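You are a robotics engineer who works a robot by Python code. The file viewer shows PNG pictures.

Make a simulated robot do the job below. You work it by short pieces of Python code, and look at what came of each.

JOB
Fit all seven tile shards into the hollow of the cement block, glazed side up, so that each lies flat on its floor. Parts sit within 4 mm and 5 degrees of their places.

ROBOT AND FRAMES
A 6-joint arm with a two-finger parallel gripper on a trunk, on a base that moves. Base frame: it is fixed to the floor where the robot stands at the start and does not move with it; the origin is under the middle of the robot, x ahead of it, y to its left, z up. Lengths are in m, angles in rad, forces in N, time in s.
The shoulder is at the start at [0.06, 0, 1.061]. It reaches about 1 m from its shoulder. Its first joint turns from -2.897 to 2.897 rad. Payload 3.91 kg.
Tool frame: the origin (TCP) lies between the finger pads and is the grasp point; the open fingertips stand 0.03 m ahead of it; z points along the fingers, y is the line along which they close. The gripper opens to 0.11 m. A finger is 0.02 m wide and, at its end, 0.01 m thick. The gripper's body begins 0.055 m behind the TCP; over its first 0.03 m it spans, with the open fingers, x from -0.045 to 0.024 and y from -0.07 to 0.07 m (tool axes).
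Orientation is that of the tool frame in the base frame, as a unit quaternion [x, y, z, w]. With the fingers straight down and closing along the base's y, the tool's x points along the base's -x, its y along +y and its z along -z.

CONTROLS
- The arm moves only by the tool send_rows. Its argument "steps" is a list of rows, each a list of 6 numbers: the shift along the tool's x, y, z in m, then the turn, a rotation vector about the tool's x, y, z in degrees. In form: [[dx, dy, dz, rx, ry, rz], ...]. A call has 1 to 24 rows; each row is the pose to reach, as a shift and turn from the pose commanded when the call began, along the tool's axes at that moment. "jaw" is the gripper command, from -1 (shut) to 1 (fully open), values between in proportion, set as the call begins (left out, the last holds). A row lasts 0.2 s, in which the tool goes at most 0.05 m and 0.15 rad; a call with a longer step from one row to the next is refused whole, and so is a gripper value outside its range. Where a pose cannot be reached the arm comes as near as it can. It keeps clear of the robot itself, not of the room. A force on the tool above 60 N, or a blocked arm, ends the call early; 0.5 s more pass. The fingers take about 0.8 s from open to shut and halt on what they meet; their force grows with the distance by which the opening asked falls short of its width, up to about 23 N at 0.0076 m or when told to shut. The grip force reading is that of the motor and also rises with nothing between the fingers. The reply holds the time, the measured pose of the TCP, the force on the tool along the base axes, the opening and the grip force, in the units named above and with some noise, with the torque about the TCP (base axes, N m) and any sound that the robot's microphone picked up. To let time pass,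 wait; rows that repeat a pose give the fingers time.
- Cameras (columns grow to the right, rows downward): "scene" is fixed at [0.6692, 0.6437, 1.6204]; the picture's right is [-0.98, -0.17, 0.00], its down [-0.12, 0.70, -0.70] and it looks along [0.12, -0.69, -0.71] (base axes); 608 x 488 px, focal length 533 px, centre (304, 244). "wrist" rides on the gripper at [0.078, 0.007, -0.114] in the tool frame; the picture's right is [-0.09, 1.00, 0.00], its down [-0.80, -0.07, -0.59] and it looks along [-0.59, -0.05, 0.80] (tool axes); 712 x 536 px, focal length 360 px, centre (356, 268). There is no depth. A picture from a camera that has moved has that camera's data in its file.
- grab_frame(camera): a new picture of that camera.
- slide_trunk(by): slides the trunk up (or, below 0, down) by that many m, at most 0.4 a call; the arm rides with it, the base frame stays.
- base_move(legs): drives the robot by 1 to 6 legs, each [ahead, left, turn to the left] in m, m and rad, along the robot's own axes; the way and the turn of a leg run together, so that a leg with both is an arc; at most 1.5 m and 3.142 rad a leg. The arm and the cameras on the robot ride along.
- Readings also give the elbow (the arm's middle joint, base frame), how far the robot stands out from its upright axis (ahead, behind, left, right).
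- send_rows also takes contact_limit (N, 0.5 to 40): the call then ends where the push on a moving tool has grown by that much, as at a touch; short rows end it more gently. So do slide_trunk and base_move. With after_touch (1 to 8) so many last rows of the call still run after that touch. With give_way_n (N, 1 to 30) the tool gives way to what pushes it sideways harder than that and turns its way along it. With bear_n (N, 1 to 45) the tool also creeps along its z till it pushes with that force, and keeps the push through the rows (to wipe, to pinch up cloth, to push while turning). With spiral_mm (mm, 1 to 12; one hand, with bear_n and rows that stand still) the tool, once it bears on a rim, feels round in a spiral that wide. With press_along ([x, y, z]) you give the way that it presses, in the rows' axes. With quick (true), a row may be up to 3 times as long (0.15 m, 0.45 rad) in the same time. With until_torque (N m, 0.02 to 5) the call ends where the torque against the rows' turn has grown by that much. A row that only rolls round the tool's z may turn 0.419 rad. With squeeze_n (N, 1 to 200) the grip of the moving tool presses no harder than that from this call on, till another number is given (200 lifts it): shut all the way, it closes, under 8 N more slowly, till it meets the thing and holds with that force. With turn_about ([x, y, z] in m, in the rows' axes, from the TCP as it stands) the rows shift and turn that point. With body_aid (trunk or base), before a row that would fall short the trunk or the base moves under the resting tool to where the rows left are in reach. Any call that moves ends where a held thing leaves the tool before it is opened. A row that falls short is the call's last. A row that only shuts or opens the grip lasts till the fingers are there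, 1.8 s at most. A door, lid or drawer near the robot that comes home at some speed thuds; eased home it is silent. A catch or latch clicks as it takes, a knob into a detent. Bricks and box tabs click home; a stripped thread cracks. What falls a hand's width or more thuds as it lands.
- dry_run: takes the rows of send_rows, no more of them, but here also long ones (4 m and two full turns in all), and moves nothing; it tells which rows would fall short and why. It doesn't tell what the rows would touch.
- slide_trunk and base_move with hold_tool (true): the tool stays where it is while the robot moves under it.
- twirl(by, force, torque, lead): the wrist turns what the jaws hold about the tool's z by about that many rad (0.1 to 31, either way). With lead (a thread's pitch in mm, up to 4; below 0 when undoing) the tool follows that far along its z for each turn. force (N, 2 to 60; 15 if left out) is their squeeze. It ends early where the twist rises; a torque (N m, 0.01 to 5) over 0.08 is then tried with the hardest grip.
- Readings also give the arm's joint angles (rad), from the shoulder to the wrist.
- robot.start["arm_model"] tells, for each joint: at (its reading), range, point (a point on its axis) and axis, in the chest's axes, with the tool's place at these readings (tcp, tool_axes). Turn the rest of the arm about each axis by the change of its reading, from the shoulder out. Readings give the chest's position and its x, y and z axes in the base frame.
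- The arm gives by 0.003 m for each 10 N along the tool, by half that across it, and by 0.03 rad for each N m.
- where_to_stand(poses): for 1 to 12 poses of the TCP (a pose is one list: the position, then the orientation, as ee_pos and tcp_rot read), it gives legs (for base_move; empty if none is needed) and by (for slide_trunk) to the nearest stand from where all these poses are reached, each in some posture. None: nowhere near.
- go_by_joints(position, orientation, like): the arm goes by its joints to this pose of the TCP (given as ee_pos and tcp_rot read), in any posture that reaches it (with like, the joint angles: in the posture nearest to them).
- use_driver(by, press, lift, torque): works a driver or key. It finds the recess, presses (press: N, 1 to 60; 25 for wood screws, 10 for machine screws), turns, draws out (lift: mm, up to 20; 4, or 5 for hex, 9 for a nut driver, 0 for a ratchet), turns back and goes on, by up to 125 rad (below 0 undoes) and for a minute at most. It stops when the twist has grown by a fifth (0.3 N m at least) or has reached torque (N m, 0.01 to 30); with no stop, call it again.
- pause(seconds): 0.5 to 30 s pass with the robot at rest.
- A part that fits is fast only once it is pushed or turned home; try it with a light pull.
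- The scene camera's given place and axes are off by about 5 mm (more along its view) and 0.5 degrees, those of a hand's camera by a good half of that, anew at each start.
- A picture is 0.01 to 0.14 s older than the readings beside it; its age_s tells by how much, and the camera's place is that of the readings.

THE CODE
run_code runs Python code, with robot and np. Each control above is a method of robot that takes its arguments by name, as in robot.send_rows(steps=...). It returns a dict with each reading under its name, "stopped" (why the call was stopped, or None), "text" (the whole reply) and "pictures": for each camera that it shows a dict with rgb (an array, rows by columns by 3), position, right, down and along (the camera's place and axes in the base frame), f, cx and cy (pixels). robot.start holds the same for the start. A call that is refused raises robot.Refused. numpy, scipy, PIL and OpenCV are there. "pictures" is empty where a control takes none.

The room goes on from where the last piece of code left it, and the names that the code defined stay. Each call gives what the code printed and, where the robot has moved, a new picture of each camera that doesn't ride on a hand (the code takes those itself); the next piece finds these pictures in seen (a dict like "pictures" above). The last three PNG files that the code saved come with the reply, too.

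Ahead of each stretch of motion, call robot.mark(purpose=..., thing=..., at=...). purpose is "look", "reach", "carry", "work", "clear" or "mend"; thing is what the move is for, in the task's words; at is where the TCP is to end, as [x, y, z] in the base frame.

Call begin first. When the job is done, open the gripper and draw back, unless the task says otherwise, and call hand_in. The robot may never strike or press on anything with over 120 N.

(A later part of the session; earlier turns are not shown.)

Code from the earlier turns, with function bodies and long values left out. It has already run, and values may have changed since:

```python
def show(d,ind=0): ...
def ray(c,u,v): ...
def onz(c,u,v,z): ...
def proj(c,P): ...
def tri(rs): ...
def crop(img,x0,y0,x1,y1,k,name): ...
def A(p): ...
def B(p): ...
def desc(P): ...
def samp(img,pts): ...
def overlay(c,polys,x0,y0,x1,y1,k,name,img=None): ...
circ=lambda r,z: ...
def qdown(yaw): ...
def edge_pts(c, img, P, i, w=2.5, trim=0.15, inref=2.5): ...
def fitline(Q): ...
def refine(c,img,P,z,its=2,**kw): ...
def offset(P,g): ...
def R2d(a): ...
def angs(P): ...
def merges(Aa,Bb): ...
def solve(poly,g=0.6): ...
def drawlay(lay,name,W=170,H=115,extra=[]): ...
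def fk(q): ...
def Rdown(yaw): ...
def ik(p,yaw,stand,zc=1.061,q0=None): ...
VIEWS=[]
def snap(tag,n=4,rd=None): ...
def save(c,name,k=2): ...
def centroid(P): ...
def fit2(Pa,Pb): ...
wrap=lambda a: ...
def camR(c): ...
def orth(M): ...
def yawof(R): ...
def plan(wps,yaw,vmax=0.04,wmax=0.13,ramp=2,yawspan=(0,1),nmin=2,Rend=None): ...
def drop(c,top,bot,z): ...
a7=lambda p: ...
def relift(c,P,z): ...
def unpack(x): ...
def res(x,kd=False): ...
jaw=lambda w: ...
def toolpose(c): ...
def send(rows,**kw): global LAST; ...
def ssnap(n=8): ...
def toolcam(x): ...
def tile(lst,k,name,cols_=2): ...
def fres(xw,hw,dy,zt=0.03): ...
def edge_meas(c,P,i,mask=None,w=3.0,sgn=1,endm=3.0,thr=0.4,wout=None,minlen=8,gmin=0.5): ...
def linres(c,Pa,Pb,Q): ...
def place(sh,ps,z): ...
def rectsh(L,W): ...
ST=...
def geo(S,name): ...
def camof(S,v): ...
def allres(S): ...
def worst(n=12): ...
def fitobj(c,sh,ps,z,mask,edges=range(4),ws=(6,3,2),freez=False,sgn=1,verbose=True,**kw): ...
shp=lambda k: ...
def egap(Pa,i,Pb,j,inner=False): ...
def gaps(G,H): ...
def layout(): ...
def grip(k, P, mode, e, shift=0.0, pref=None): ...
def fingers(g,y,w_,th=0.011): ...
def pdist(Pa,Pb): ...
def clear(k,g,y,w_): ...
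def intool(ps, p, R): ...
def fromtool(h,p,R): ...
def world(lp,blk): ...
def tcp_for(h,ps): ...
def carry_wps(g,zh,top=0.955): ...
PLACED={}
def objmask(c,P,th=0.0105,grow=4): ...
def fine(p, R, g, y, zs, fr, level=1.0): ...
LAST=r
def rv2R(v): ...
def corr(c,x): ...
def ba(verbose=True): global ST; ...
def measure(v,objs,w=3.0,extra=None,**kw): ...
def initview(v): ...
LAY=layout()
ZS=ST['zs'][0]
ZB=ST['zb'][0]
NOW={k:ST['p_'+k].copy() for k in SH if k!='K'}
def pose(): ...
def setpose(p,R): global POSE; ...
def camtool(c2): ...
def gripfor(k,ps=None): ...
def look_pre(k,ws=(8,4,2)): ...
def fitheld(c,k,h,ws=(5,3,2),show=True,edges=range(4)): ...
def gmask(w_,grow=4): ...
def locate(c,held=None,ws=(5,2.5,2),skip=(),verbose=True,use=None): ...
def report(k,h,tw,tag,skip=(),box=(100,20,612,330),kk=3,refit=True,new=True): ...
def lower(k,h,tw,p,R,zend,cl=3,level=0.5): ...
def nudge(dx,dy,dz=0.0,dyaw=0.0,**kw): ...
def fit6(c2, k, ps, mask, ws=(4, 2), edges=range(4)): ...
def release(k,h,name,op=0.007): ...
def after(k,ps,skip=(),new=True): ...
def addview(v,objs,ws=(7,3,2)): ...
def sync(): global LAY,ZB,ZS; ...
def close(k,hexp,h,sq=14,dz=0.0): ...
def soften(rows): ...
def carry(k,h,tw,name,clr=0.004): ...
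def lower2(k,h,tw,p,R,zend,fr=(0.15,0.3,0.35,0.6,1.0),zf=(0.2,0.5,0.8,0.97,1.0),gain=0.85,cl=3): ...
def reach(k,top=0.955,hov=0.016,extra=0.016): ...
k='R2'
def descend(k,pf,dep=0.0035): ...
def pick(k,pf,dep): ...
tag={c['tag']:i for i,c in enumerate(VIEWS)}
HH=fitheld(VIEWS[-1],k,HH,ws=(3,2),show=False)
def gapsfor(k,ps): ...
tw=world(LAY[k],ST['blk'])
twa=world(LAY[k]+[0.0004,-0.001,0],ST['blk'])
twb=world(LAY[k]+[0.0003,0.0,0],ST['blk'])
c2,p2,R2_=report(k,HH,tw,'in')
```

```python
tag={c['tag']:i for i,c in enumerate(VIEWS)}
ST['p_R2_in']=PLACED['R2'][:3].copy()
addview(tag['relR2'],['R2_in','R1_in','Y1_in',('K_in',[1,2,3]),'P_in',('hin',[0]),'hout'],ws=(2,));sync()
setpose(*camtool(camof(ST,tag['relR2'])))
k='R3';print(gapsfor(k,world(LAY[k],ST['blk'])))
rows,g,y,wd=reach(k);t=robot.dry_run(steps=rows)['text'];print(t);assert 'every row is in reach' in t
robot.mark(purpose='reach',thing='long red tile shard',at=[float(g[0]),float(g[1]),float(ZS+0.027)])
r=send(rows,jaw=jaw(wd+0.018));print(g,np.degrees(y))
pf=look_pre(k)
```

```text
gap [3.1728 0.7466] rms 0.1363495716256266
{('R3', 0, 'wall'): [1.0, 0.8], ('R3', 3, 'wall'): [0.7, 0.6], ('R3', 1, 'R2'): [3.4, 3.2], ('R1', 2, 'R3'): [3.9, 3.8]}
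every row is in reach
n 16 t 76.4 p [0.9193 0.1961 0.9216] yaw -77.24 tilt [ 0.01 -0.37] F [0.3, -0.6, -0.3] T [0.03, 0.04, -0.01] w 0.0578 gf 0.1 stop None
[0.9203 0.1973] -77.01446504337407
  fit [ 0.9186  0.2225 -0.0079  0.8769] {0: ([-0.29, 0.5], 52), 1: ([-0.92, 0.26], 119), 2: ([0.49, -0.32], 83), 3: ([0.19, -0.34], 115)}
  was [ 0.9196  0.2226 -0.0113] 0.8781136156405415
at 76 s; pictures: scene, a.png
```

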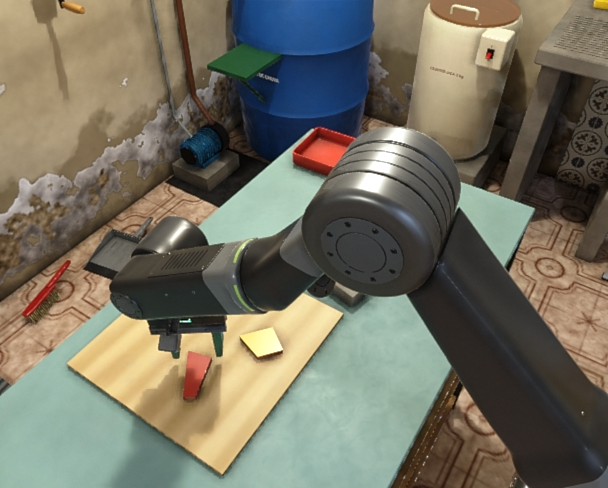

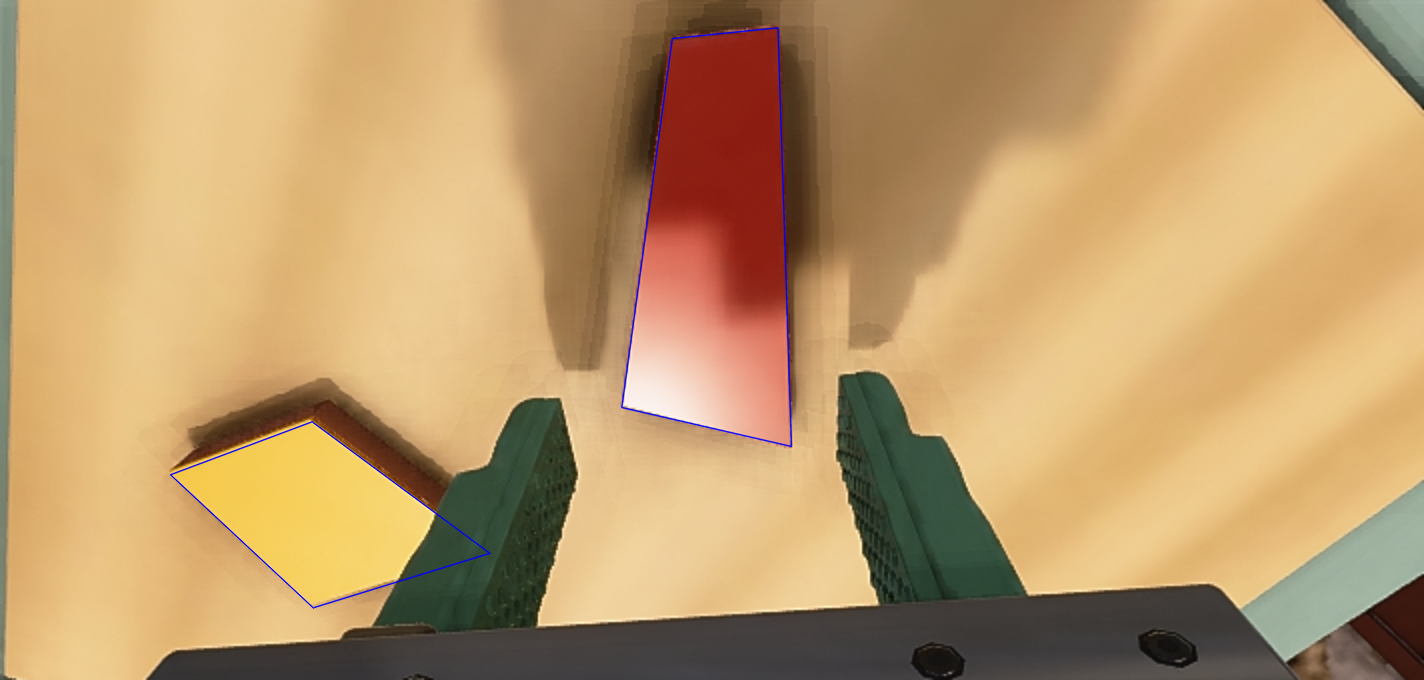

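```python
v=len(VIEWS)-1
addview(v,['R3','Y2','bd'],ws=(5,3,2));sync();print(*desc(geo(ST,'R3')));worst(5)
setpose(*camtool(camof(ST,v)));pf=np.r_[NOW[k],ZS]
def pick(k,pf,dep,sq=14):
    hexp,h=descend(k,pf,dep=dep);d=0.03-h[3]
    if abs(h[0]-hexp[0])>0.0035 or abs(h[1]-hexp[1])>0.005 or not 0.0005<d<0.0075: print('not closing');return hexp,h,None
    dz=0.0 if 0.003<d<0.0052 else (0.0038-d if d<0.003 else 0.0046-d)
    return hexp,h,close(k,hexp,h,dz=dz,sq=sq)
hexp,h,HH=pick(k,pf,0.004,sq=17)
```

```text
gap [3.1201 0.792 ] rms 0.13683953322842424
L [19.4 72.7 41.9 84.9] ang [ 88.9 106.9  94.5  69.6] area 2342
(27, 'hin', 3, array([-0.98, -1.67]), 0.22, 62)
(0, 'hin', 3, array([1.29, 1.32]), 0.05, 56)
(7, 'hout', 3, array([1.03, 1.02]), 0.1, 51)
(12, 'hin', 3, array([-1.03, -0.95]), 0.07, 85)
(20, 'hout', 3, array([0.45, 0.98]), 0.21, 24)
median 0.12425355994218959
n 5 t 77.6 p [0.9202 0.1979 0.9053] yaw -77.24 tilt [ 0.01 -0.4 ] F [0.0, -0.5, 0.8] T [0.04, -0.01, 0.0] w 0.0578 gf 0.0 stop None
  fit [ 0.9189  0.2225 -0.0076  0.8786] {0: ([0.16, -0.08], 60), 1: ([-0.14, -0.05], 120), 2: ([0.03, 0.03], 84), 3: ([-0.07, -0.09], 115)}
  expected [-0.0247  0.0047  1.339   0.026 ] got [-0.0244  0.0042  1.3405  0.0268] pad depth 3.2
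n 1 t 79.0 p [0.9186 0.1973 0.9038] yaw -76.69 tilt [ 0.12 -0.31] F [0.8, 0.2, -0.1] T [0.02, 0.0, -0.03] w 0.039 gf 16.0 stop None
['mean force: [-0.19, -0.06, 0.49]']
  fit [ 0.9176  0.2217 -0.0031  0.8768] {0: ([0.27, -0.07], 61), 1: ([-0.26, -0.16], 109), 2: ([0.07, 0.04], 80), 3: ([-0.66, -0.06], 83)}
  held [-0.0241  0.0046  1.3354  0.027 ] pad depth 3.0
at 79 s; pictures: scene, a.png
```

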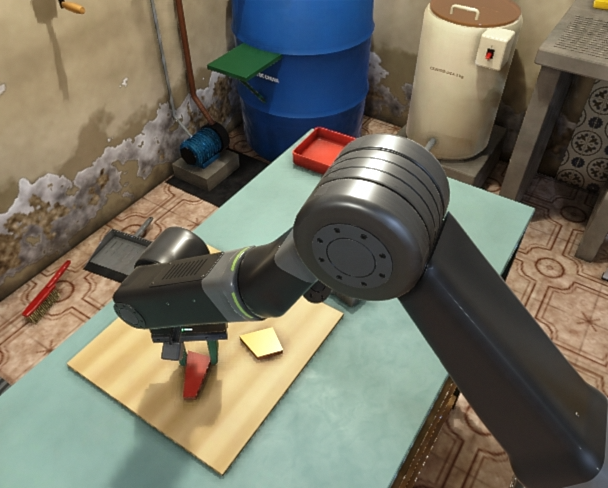

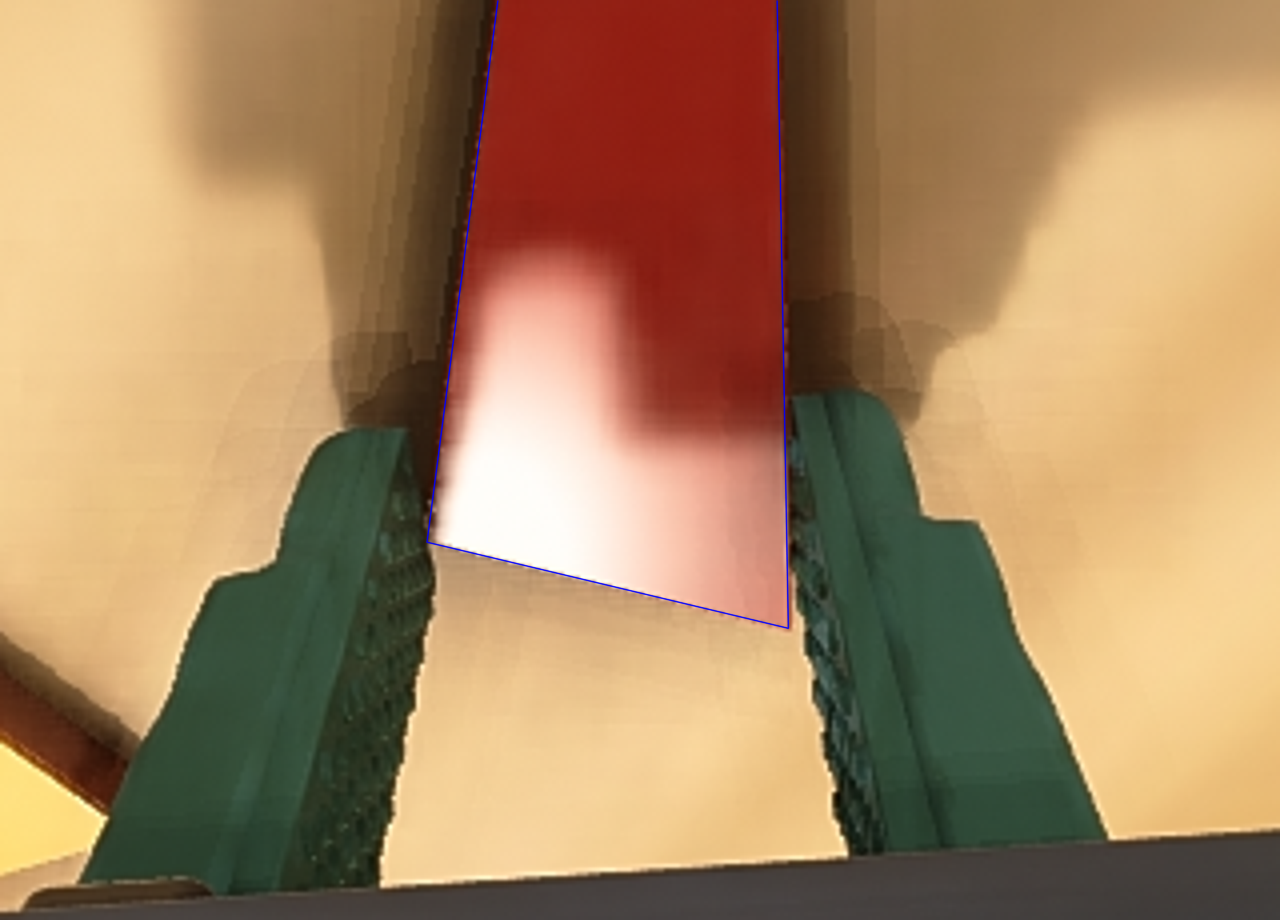

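```python
tw=world(LAY[k],ST['blk']);twa=world(LAY[k]+[-0.0015,0.0015,0],ST['blk']);print(gapsfor(k,twa))
r=carry(k,HH,twa,'long red tile shard',clr=0.005)
c2,p2,R2_=report(k,HH,tw,'hover',box=(100,0,612,310))
P6=fit6(c2,k,fromtool(HH,p2,R2_),gmask(LAST['width'],2))
```

```text
{('R3', 0, 'wall'): [2.3, 2.6], ('R3', 3, 'wall'): [2.5, 2.0], ('R3', 1, 'R2'): [2.5, 2.5], ('R1', 2, 'R3'): [2.9, 2.3]}
every row is in reach [ 0.7277 -0.0998] -125.09549237723485 0.9337280769895688
n 15 t 83.0 p [ 0.7268 -0.0976  0.9335] yaw -125.28 tilt [ 0.04 -0.04] F [0.4, -0.6, -0.5] T [-0.01, 0.01, -0.01] w 0.039 gf 14.7 stop None
  fit [ 0.7445 -0.0806 -0.8559  0.9067] {0: ([0.11, 0.03], 55), 1: ([-0.46, -0.16], 106), 2: ([0.25, -0.06], 86), 3: ([-0.76, -0.09], 86)}
  inhand [-0.0241  0.0046  1.3307  0.0268] was [-0.0241  0.0046  1.3354  0.027 ]
  loc [ 1.1 -1.7 -2.9  2.  -0.5  0.2] {'hout.0': ([1.0, 0.9], 101), 'hout.2': ([0.0, 0.0], 59), 'P.0': ([0.0, 0.0], 35), 'Y1.0': ([-0.2, -0.1], 72), 'Y1.1': ([0.0, 0.2], 120), 'Y1.2': ([-0.0, -0.2], 81), 'Y1.3': ([0.1, -0.0], 119), 'R1.0': ([-0.2, -0.3], 120), 'R1.1': ([-0.1, 0.2], 84), 'R1.3': ([0.2, -0.4], 120), 'R2.0': ([-0.3, -0.1], 19), 'R2.3': ([0.3, -0.0], 103)}
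  tool [ 0.7284 -0.0984  0.933 ] tilt [-0.0529  0.1289] err(block axes) mm [0.0474 1.774 ] deg -0.11 tip over rim 12.7 bottom over rim 7.0
  gaps {('R3', 0, 'wall'): [0.8, 1.0], ('R3', 3, 'wall'): [2.8, 2.2], ('R3', 1, 'R2'): [1.7, 1.7], ('R1', 2, 'R3'): [2.2, 1.7]}
  fit6 tilt [-1.1904  0.0764] corner z over rim [17.3 17.1 18.1 18.8] res [ 0.25 -0.24  0.   -0.07  0.    0.01 -0.19  0.11]
at 83 s; pictures: scene, a.png
```

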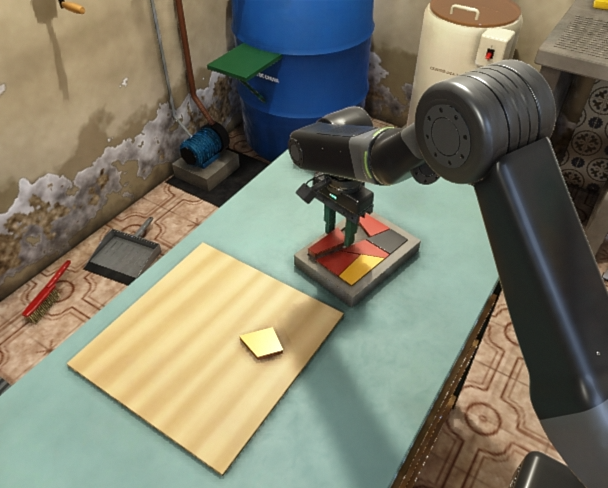

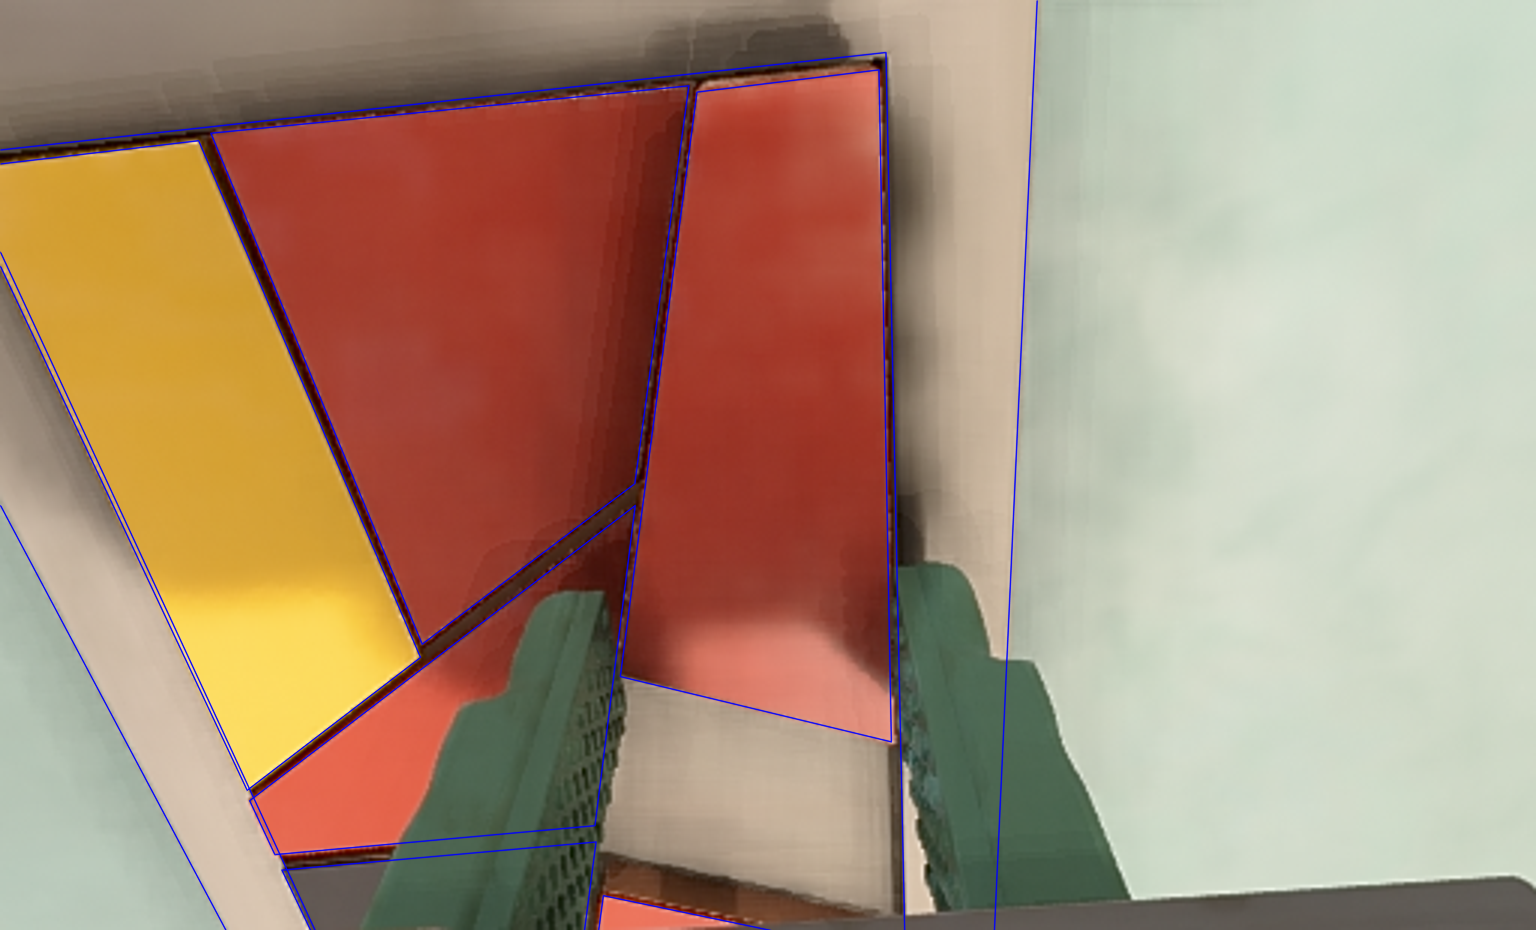

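```python
def lower3(k,h,p,R,offs,zf,zend,cl=3):
    rows=[]
    for o,f in zip(offs,zf):
        g,y=tcp_for(h,world(LAY[k]+np.r_[np.array(o)/1000,0],ST['blk']))
        rows+=fine(p,R,g,y,[p[2]+(zend-p[2])*f],[1],level=0.0)
    return send(rows,contact_limit=cl)
HH=np.array([-0.0241,0.0046,1.3325,0.0269])
r=lower3(k,HH,p2,R2_,[(-0.7,1.5),(-1.2,1.3),(-1.2,1.2),(-1.1,1.0),(-0.6,0.4),(-0.4,0.2)],[0.2,0.5,0.8,0.97,1,1],ZB+0.0028+0.0313+0.0004)
c2,p2,R2_=report(k,HH,tw,'in',box=(100,0,612,310))
P6=fit6(c2,k,fromtool(HH,p2,R2_),gmask(LAST['width'],2))
crop(255*(VIEWS[-1]['rgb']/255)**0.7,290,0,440,110,9,'b.png')
```

```text
n 6 t 84.4 p [ 0.7281 -0.1001  0.9245] yaw -125.17 tilt [0.15 0.02] F [-0.5, -0.7, -1.4] T [0.03, 0.0, 0.01] w 0.039 gf 14.8 stop None
  fit [ 0.7459 -0.0829 -0.8531  0.8979] {0: ([-0.0, 0.18], 58), 1: ([-0.4, -0.27], 108), 2: ([0.27, -0.06], 89), 3: ([-0.71, -0.13], 80)}
  inhand [-0.0242  0.0047  1.3315  0.0266] was [-0.0241  0.0046  1.3325  0.0269]
  loc [ 1.4 -6.  -1.8  2.  -0.9 -0.2] {'hin.2': ([-0.0, -0.3], 11), 'hout.0': ([1.0, 0.9], 88), 'hout.2': ([0.0, -0.1], 52), 'Y1.0': ([-0.1, -0.0], 74), 'Y1.1': ([-0.1, 0.0], 120), 'Y1.2': ([0.1, -0.4], 86), 'Y1.3': ([-0.0, -0.1], 120), 'R1.0': ([-0.1, -0.2], 120), 'R1.1': ([-0.1, 0.1], 91), 'R1.2': ([0.4, 0.1], 118), 'R1.3': ([0.4, -0.4], 119), 'R2.0': ([-0.1, -0.1], 20), 'R2.1': ([-0.4, -0.4], 17), 'R2.3': ([0.2, -0.1], 101)}
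  tool [ 0.7297 -0.1001  0.9241] tilt [-0.0578  0.2988] err(block axes) mm [-0.5222 -0.2503] deg -0.36 tip over rim 3.8 bottom over rim -1.8
  gaps {('R3', 0, 'wall'): [1.5, 1.6], ('R3', 3, 'wall'): [1.0, -0.0], ('R3', 1, 'R2'): [3.8, 3.7], ('R1', 2, 'R3'): [4.3, 4.0]}
  fit6 tilt [ 0.4961 -1.8234] corner z over rim [11.  10.6  8.4  8.8] res [-0.04  0.09  0.1  -0.3   0.04 -0.   -0.34  0.16]
at 84 s; pictures: scene, a.png, b.png
```

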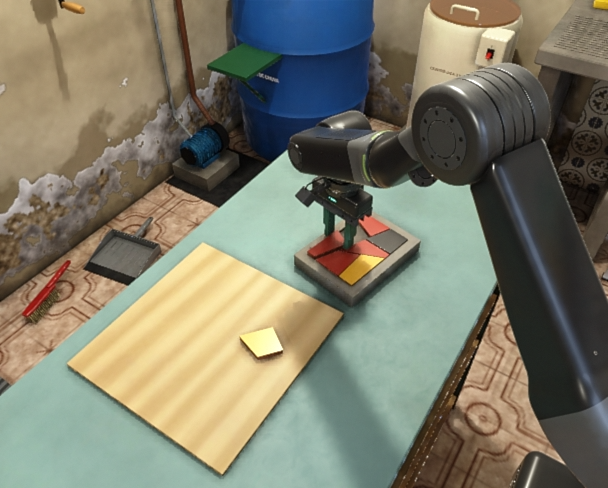

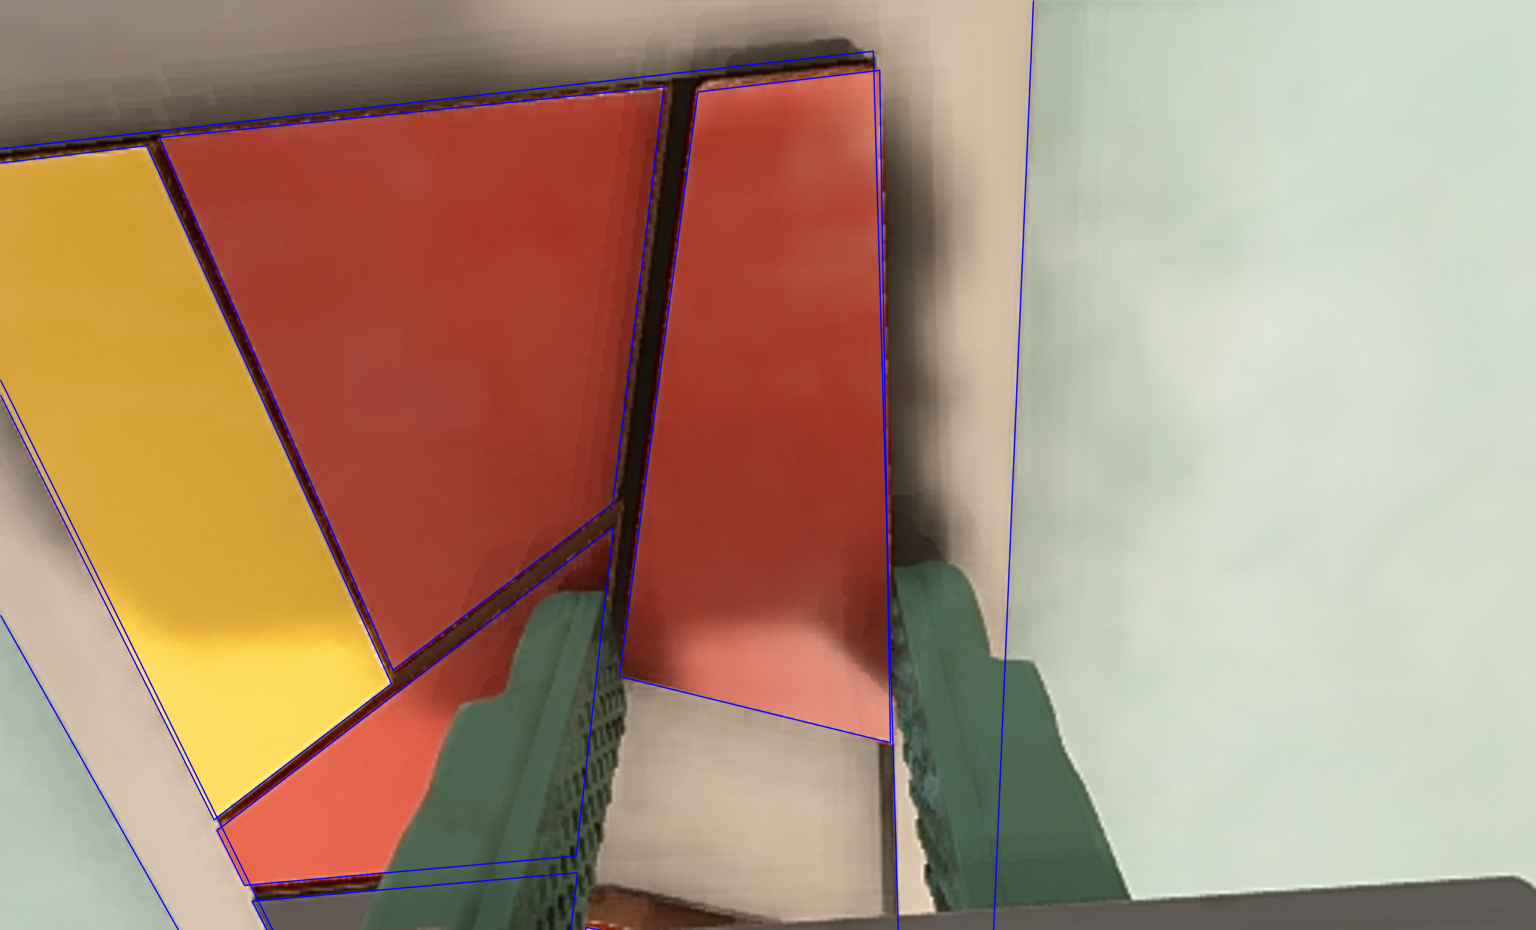

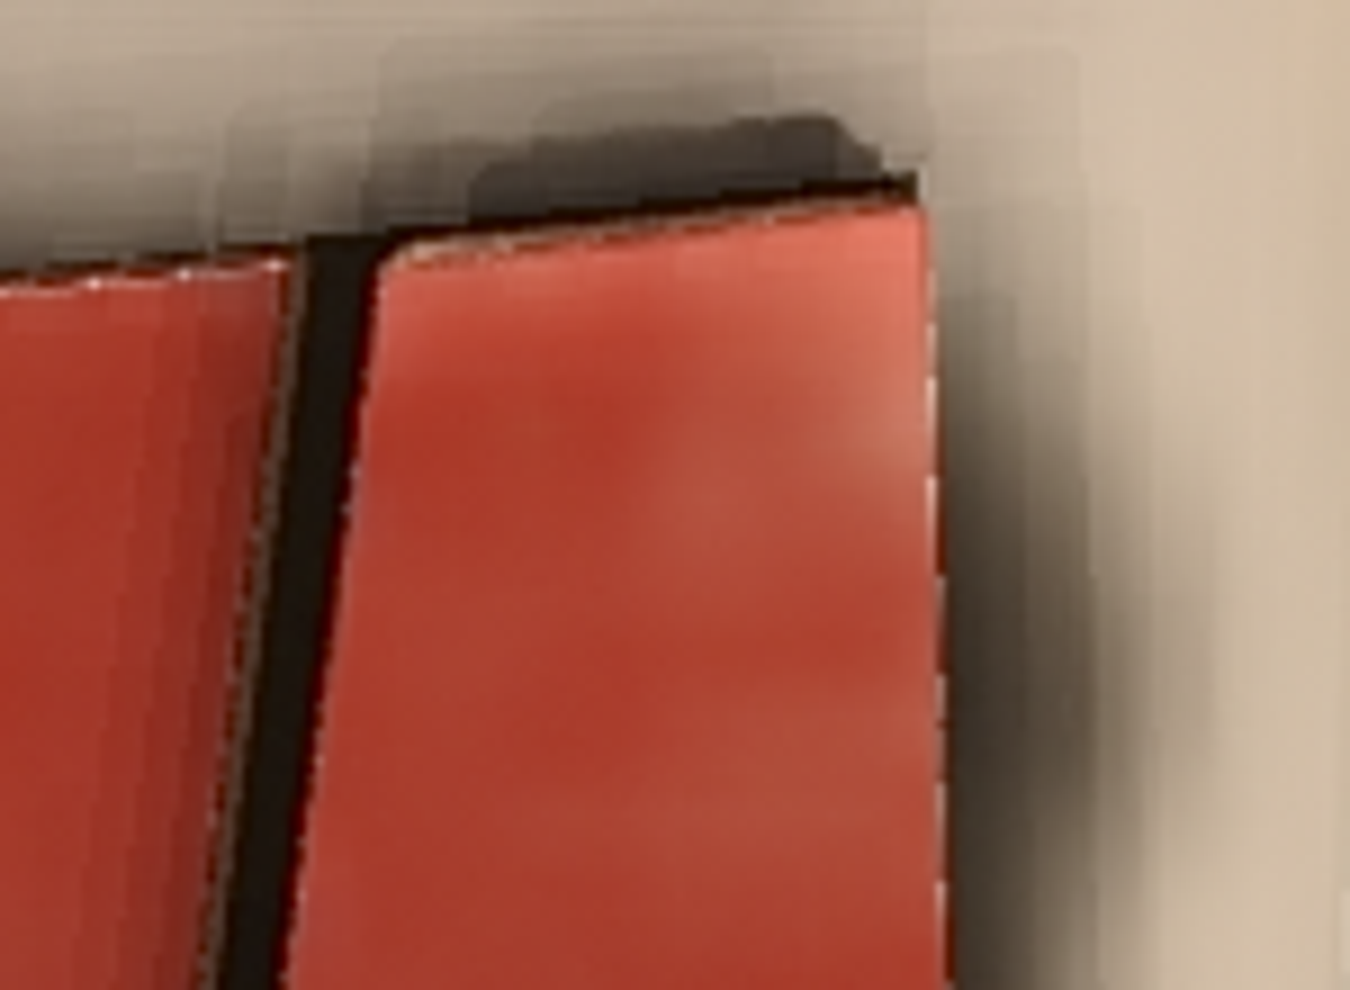

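```python
r=nudge(0.0,0.5,-0.5,0.45)
c2,p2,R2_=report(k,HH,tw,'in2',box=(100,0,612,310))
gp=gapsfor(k,fromtool(HH,p2,R2_))
if min(gp[('R3',3,'wall')])>0.5 and min(gp[('R3',0,'wall')])>0.9 and r['contact_force'][2]<1.5: pf=release(k,HH,'long red tile shard')
```

```text
n 1 t 84.8 p [ 0.7274 -0.098   0.925 ] yaw -124.75 tilt [-0.01  0.05] F [-1.3, -1.0, -0.3] T [-0.02, 0.03, 0.01] w 0.039 gf 15.3 stop None
  fit [ 0.7451 -0.0807 -0.8455  0.8985] {0: ([0.02, 0.13], 60), 1: ([-0.3, -0.23], 108), 2: ([0.26, -0.06], 88), 3: ([-0.79, -0.09], 82)}
  inhand [-0.0243  0.0046  1.3319  0.0266] was [-0.0241  0.0046  1.3325  0.0269]
  loc [ 2.5 -1.9 -0.4  3.1 -0.5  0.5] {'hin.2': ([-0.5, -0.2], 11), 'hout.0': ([0.9, 1.1], 83), 'hout.2': ([0.0, 0.1], 55), 'Y1.0': ([-0.2, 0.0], 75), 'Y1.1': ([0.1, 0.0], 118), 'Y1.2': ([0.1, -0.1], 87), 'Y1.3': ([-0.0, -0.0], 120), 'R1.0': ([-0.1, -0.3], 119), 'R1.1': ([-0.0, 0.2], 88), 'R1.2': ([0.3, -0.2], 101), 'R1.3': ([0.2, -0.6], 117), 'R2.0': ([-0.2, -0.2], 20), 'R2.1': ([-0.6, -0.6], 17), 'R2.3': ([0.1, -0.0], 92)}
  tool [ 0.7298 -0.0995  0.9241] tilt [0.0066 0.2225] err(block axes) mm [0.0378 0.1426] deg 0.13 tip over rim 3.9 bottom over rim -1.7
  gaps {('R3', 0, 'wall'): [0.8, 1.1], ('R3', 3, 'wall'): [1.0, 0.7], ('R3', 1, 'R2'): [3.4, 3.4], ('R1', 2, 'R3'): [3.8, 3.1]}
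at 85 s; pictures: scene, a.png
```

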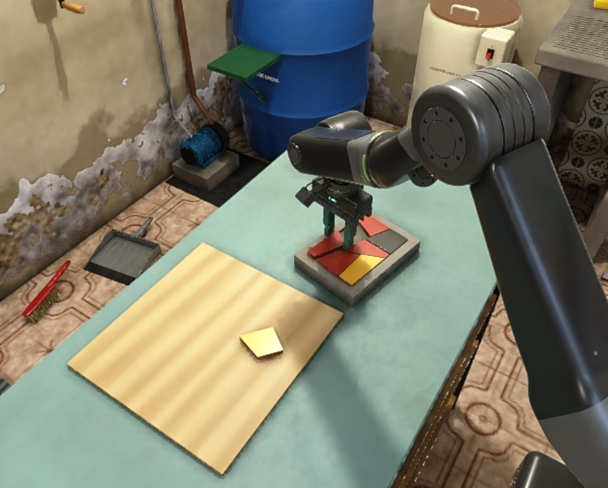

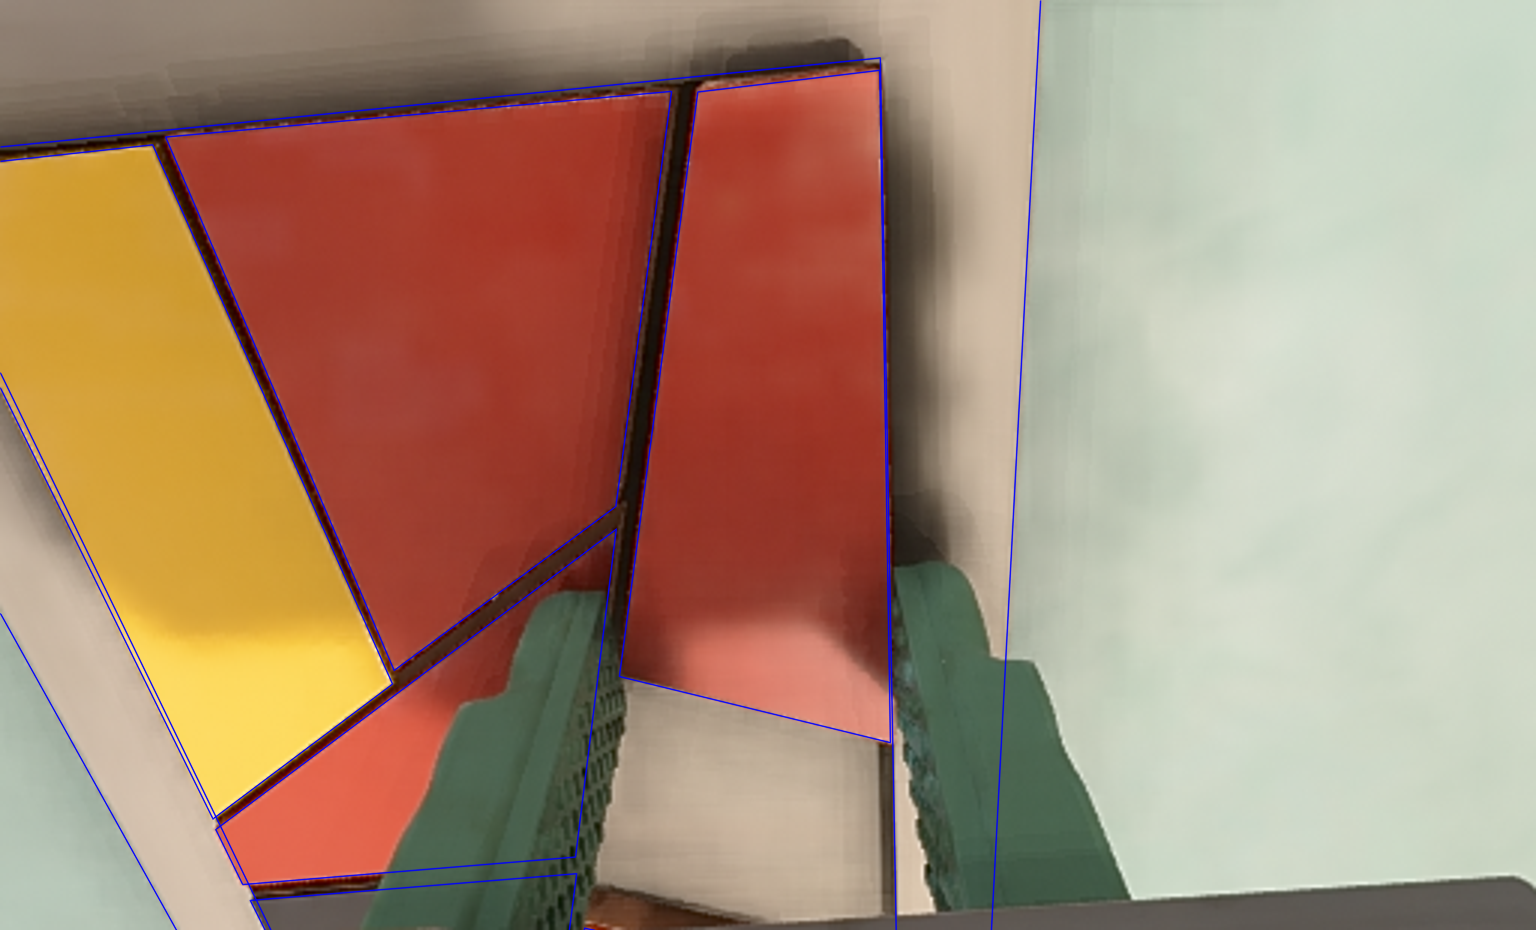

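```python
pf=release(k,HH,'long red tile shard')
crop(255*(VIEWS[-1]['rgb']/255)**0.7,150,0,500,300,4,'b.png')
```

```text
n 1 t 85.5 p [ 0.7278 -0.0981  0.925 ] yaw -124.75 tilt [-0.04  0.12] F [-0.3, 0.8, 0.0] T [-0.02, 0.0, 0.01] w 0.0461 gf 0.1 stop None
['mean force: [-0.06, -0.14, -0.28]']
  loc [ 1.4 -1.7 -1.2  3.1 -0.7  0.5] {'hin.2': ([-0.2, -0.1], 21), 'hout.0': ([0.9, 0.9], 81), 'hout.2': ([0.1, 0.0], 51), 'Y1.0': ([-0.1, -0.0], 74), 'Y1.1': ([0.1, 0.0], 120), 'Y1.2': ([0.0, -0.2], 86), 'Y1.3': ([0.0, -0.2], 113), 'R1.0': ([-0.1, -0.3], 119), 'R1.1': ([-0.1, 0.1], 73), 'R1.2': ([0.2, -0.0], 118), 'R1.3': ([0.2, -0.4], 120), 'R2.0': ([-0.2, -0.2], 20), 'R2.2': ([0.0, -0.1], 25), 'R2.3': ([0.2, -0.1], 73)}
  fit [ 0.7477 -0.0823 -0.8457  0.8914] {0: ([-0.03, -0.19], 57), 1: ([-0.14, -0.14], 120), 2: ([-0.61, -0.72], 86), 3: ([-0.82, -0.16], 120)}
  fit6 tilt [-0.2338 -0.7105] corner z over rim [3.9 3.6 3.1 3.6] res [ 0.16 -0.1   0.08 -0.29  0.02  0.02 -0.3   0.1 ]
  gaps {('R3', 0, 'wall'): [0.7, 1.0], ('R3', 3, 'wall'): [0.7, 0.4], ('R3', 1, 'R2'): [3.6, 3.7], ('R1', 2, 'R3'): [4.1, 3.4]}
  off place mm [ 0.1426 -0.1787] deg 0.12761428446331227
at 86 s; pictures: scene, a.png, b.png
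```

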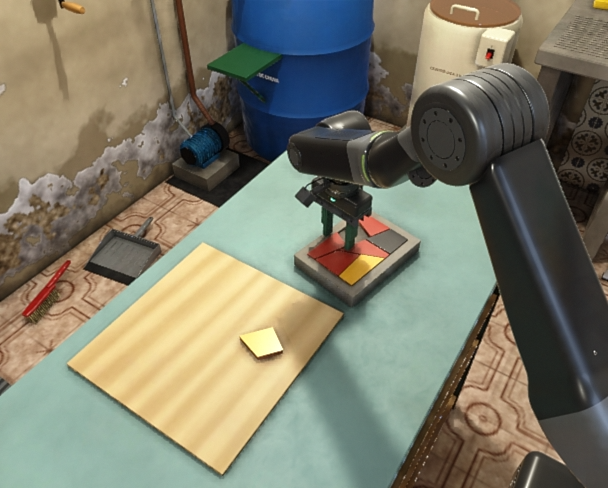

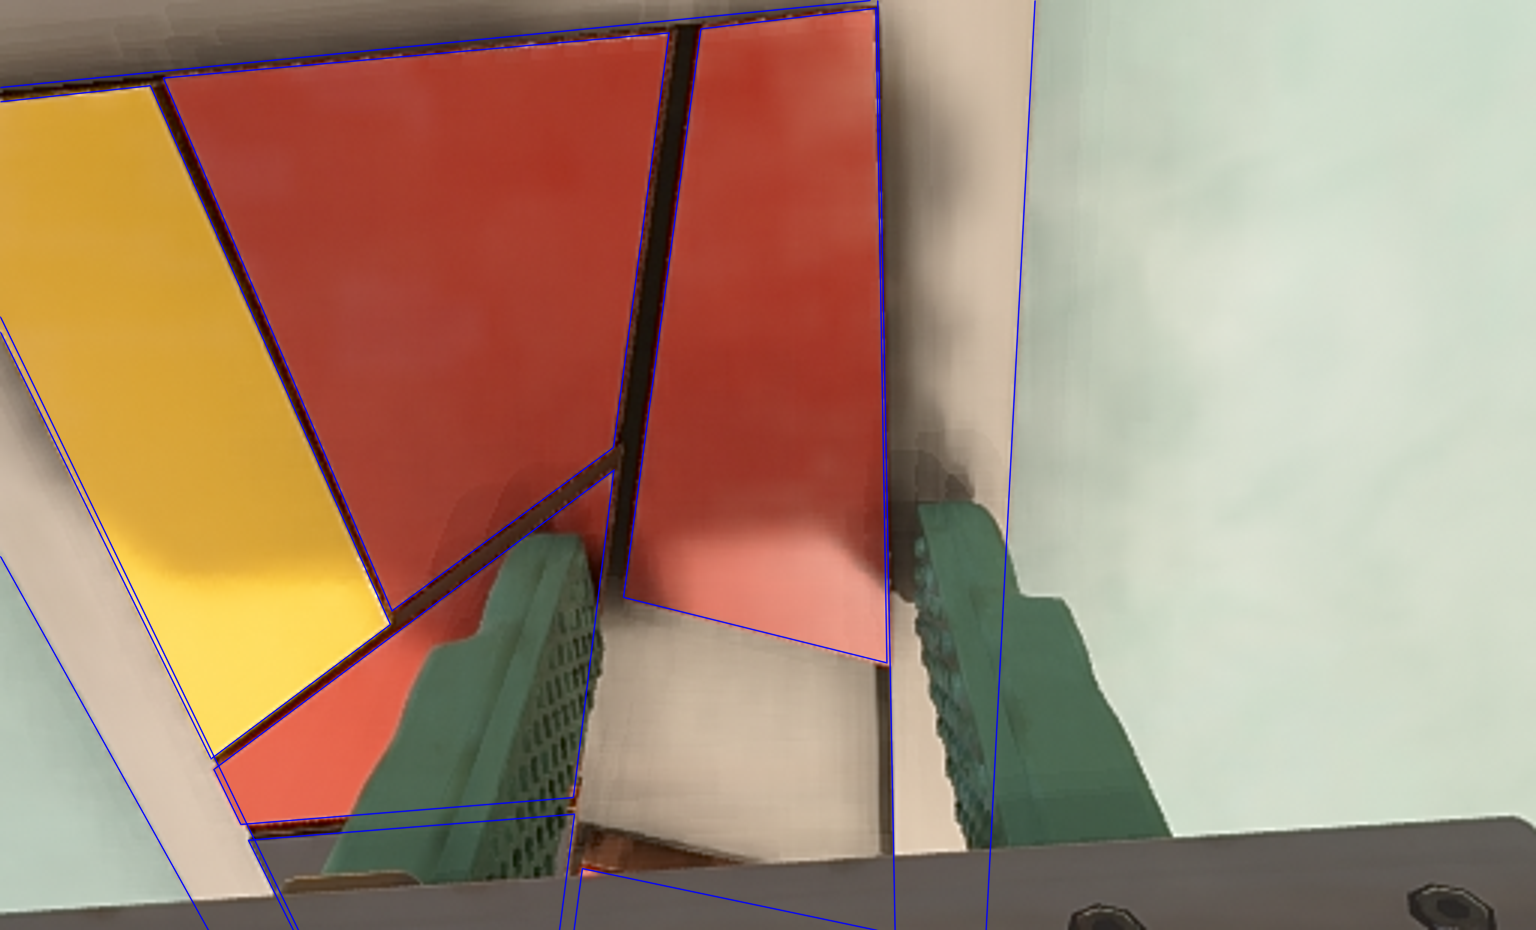

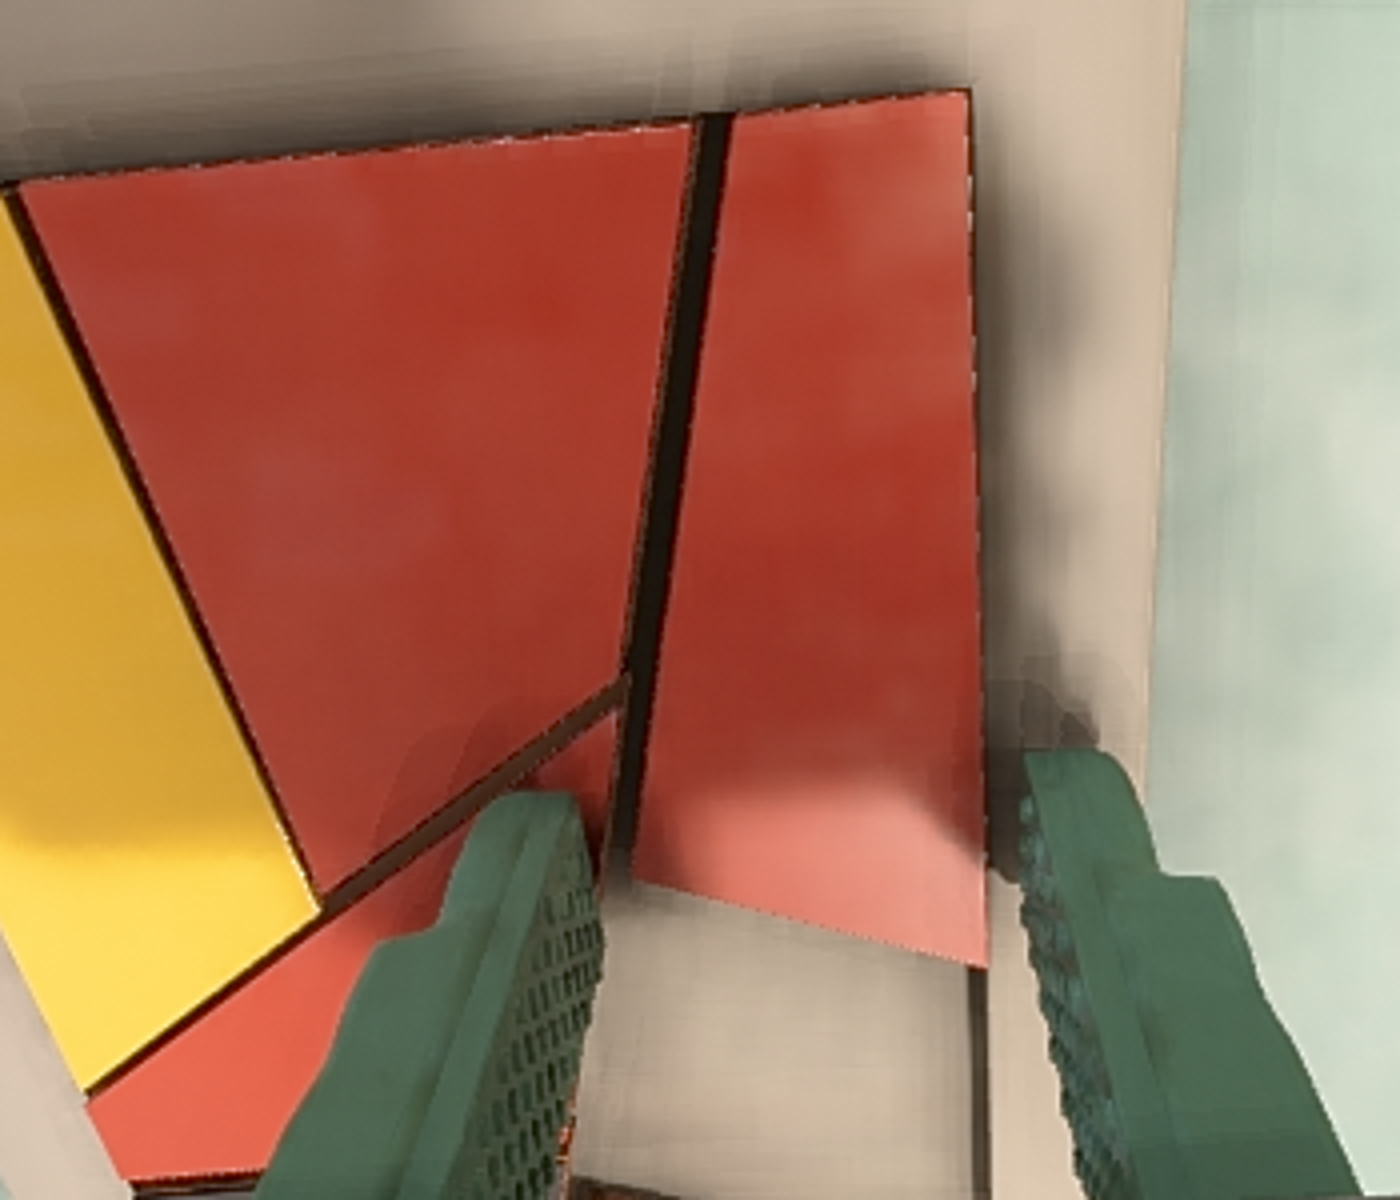

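```python
tag={c['tag']:i for i,c in enumerate(VIEWS)}
ST['p_R3_in']=PLACED['R3'][:3].copy()
addview(tag['relR3'],['R3_in','R2_in','R1_in','Y1_in',('hin',[2]),'hout'],ws=(2,));sync()
setpose(*camtool(camof(ST,tag['relR3'])))
k='Y2';print(gapsfor(k,world(LAY[k],ST['blk'])))
g,y,wd=gripfor(k);p0,_=pose();d=g-p0[:2];L=np.linalg.norm(d);zh=ZS+0.046;top=0.955
wps=[np.r_[p0[:2]+d*0.001/L,p0[2]+0.012],np.r_[p0[:2]+d*0.25,top-0.004],np.r_[p0[:2]+d*0.55,top],np.r_[g-d*0.012/L,zh+0.012],np.r_[g,zh]]
rows=soften(plan(wps,y,vmax=0.038,wmax=0.143,yawspan=(0.04,0.97)));a_=np.array(rows);print(len(rows),np.abs(np.diff(np.r_[0,a_[:,5]])).max(),a_[:4])
t=robot.dry_run(steps=rows)['text'];print(t);assert 'every row is in reach' in t
robot.mark(purpose='reach',thing='last yellow tile shard',at=[float(g[0]),float(g[1]),float(ZS+0.027)])
r=send(rows,jaw=jaw(wd+0.018));print(g,np.degrees(y))
pf=look_pre(k)
```

```text
gap [3.1249 0.8314] rms 0.13302495080735027
{('Y2', 3, 'wall'): [0.6, 0.7], ('P', 0, 'Y2'): [2.9, 3.0], ('Y2', 0, 'R3'): [3.5, 3.2], ('Y2', 1, 'K'): [2.8, 2.8], ('Y2', 1, 'R2'): [3.4, 3.3]}
24 7.857036997959909 [[  0.001   -0.0003  -0.0118  -0.0052  -0.0051  -0.0912]
 [  0.0079  -0.0019  -0.0175  -0.0021  -0.023   -5.3292]
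 [  0.0255  -0.0063  -0.022    0.0043  -0.0468 -13.1862]
 [  0.0438  -0.0107  -0.0245   0.0113  -0.0683 -21.0432]]
every row is in reach
n 24 t 91.3 p [0.8249 0.148  0.9239] yaw 27.82 tilt [-0.    0.07] F [0.1, 0.8, -0.1] T [0.01, -0.02, 0.01] w 0.0678 gf 0.1 stop None
[0.8249 0.1484] 27.91187475872562
  fit [ 0.8257  0.1463 -0.0104  0.8782] {0: ([-0.08, 0.1], 88), 1: ([-0.05, 0.03], 115), 2: ([0.09, -0.07], 108), 3: ([0.04, -0.07], 98)}
  was [ 0.8255  0.1473 -0.0096] 0.8786046670852274
at 91 s; pictures: scene, a.png
```

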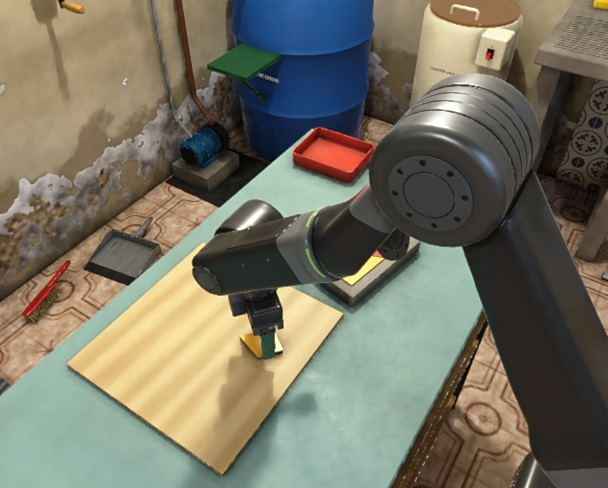

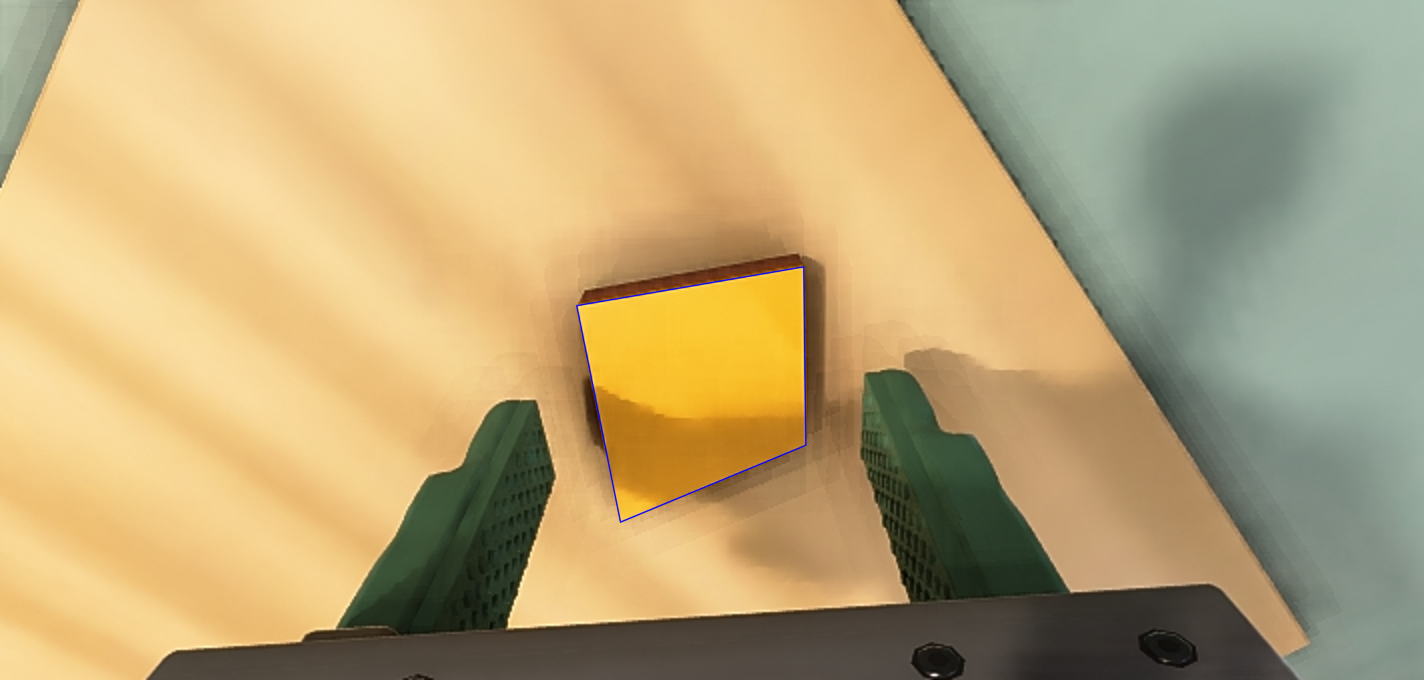

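```python
hexp,h,HH=pick(k,pf,0.0037,sq=14)
```

```text
n 5 t 92.7 p [0.8252 0.148  0.9048] yaw 27.77 tilt [-0.05  0.03] F [0.9, 0.2, -0.7] T [-0.03, -0.01, -0.01] w 0.0678 gf 0.1 stop None
  fit [ 0.826   0.1475 -0.0126  0.8783] {0: ([0.01, -0.05], 92), 1: ([-0.07, 0.12], 120), 2: ([-0.03, -0.01], 109), 3: ([0.09, -0.03], 100)}
  expected [ 0.0001 -0.0012 -0.4967  0.0263] got [ 0.0004 -0.0009 -0.4973  0.0266] pad depth 3.4
n 1 t 94.2 p [0.8244 0.1486 0.9057] yaw 28.06 tilt [-0.23  0.29] F [0.8, 0.4, -0.8] T [0.01, 0.0, 0.04] w 0.0493 gf 13.1 stop None
['mean force: [0.1, 0.09, 0.05]']
  fit [ 0.826   0.1484 -0.0063  0.8792] {0: ([0.03, 0.04], 32), 1: ([-0.07, 0.01], 120), 2: ([0.04, 0.01], 52), 3: ([0.11, -0.25], 101)}
  held [ 0.0013 -0.0011 -0.496   0.0265] pad depth 3.5
at 94 s; pictures: scene, a.png
```

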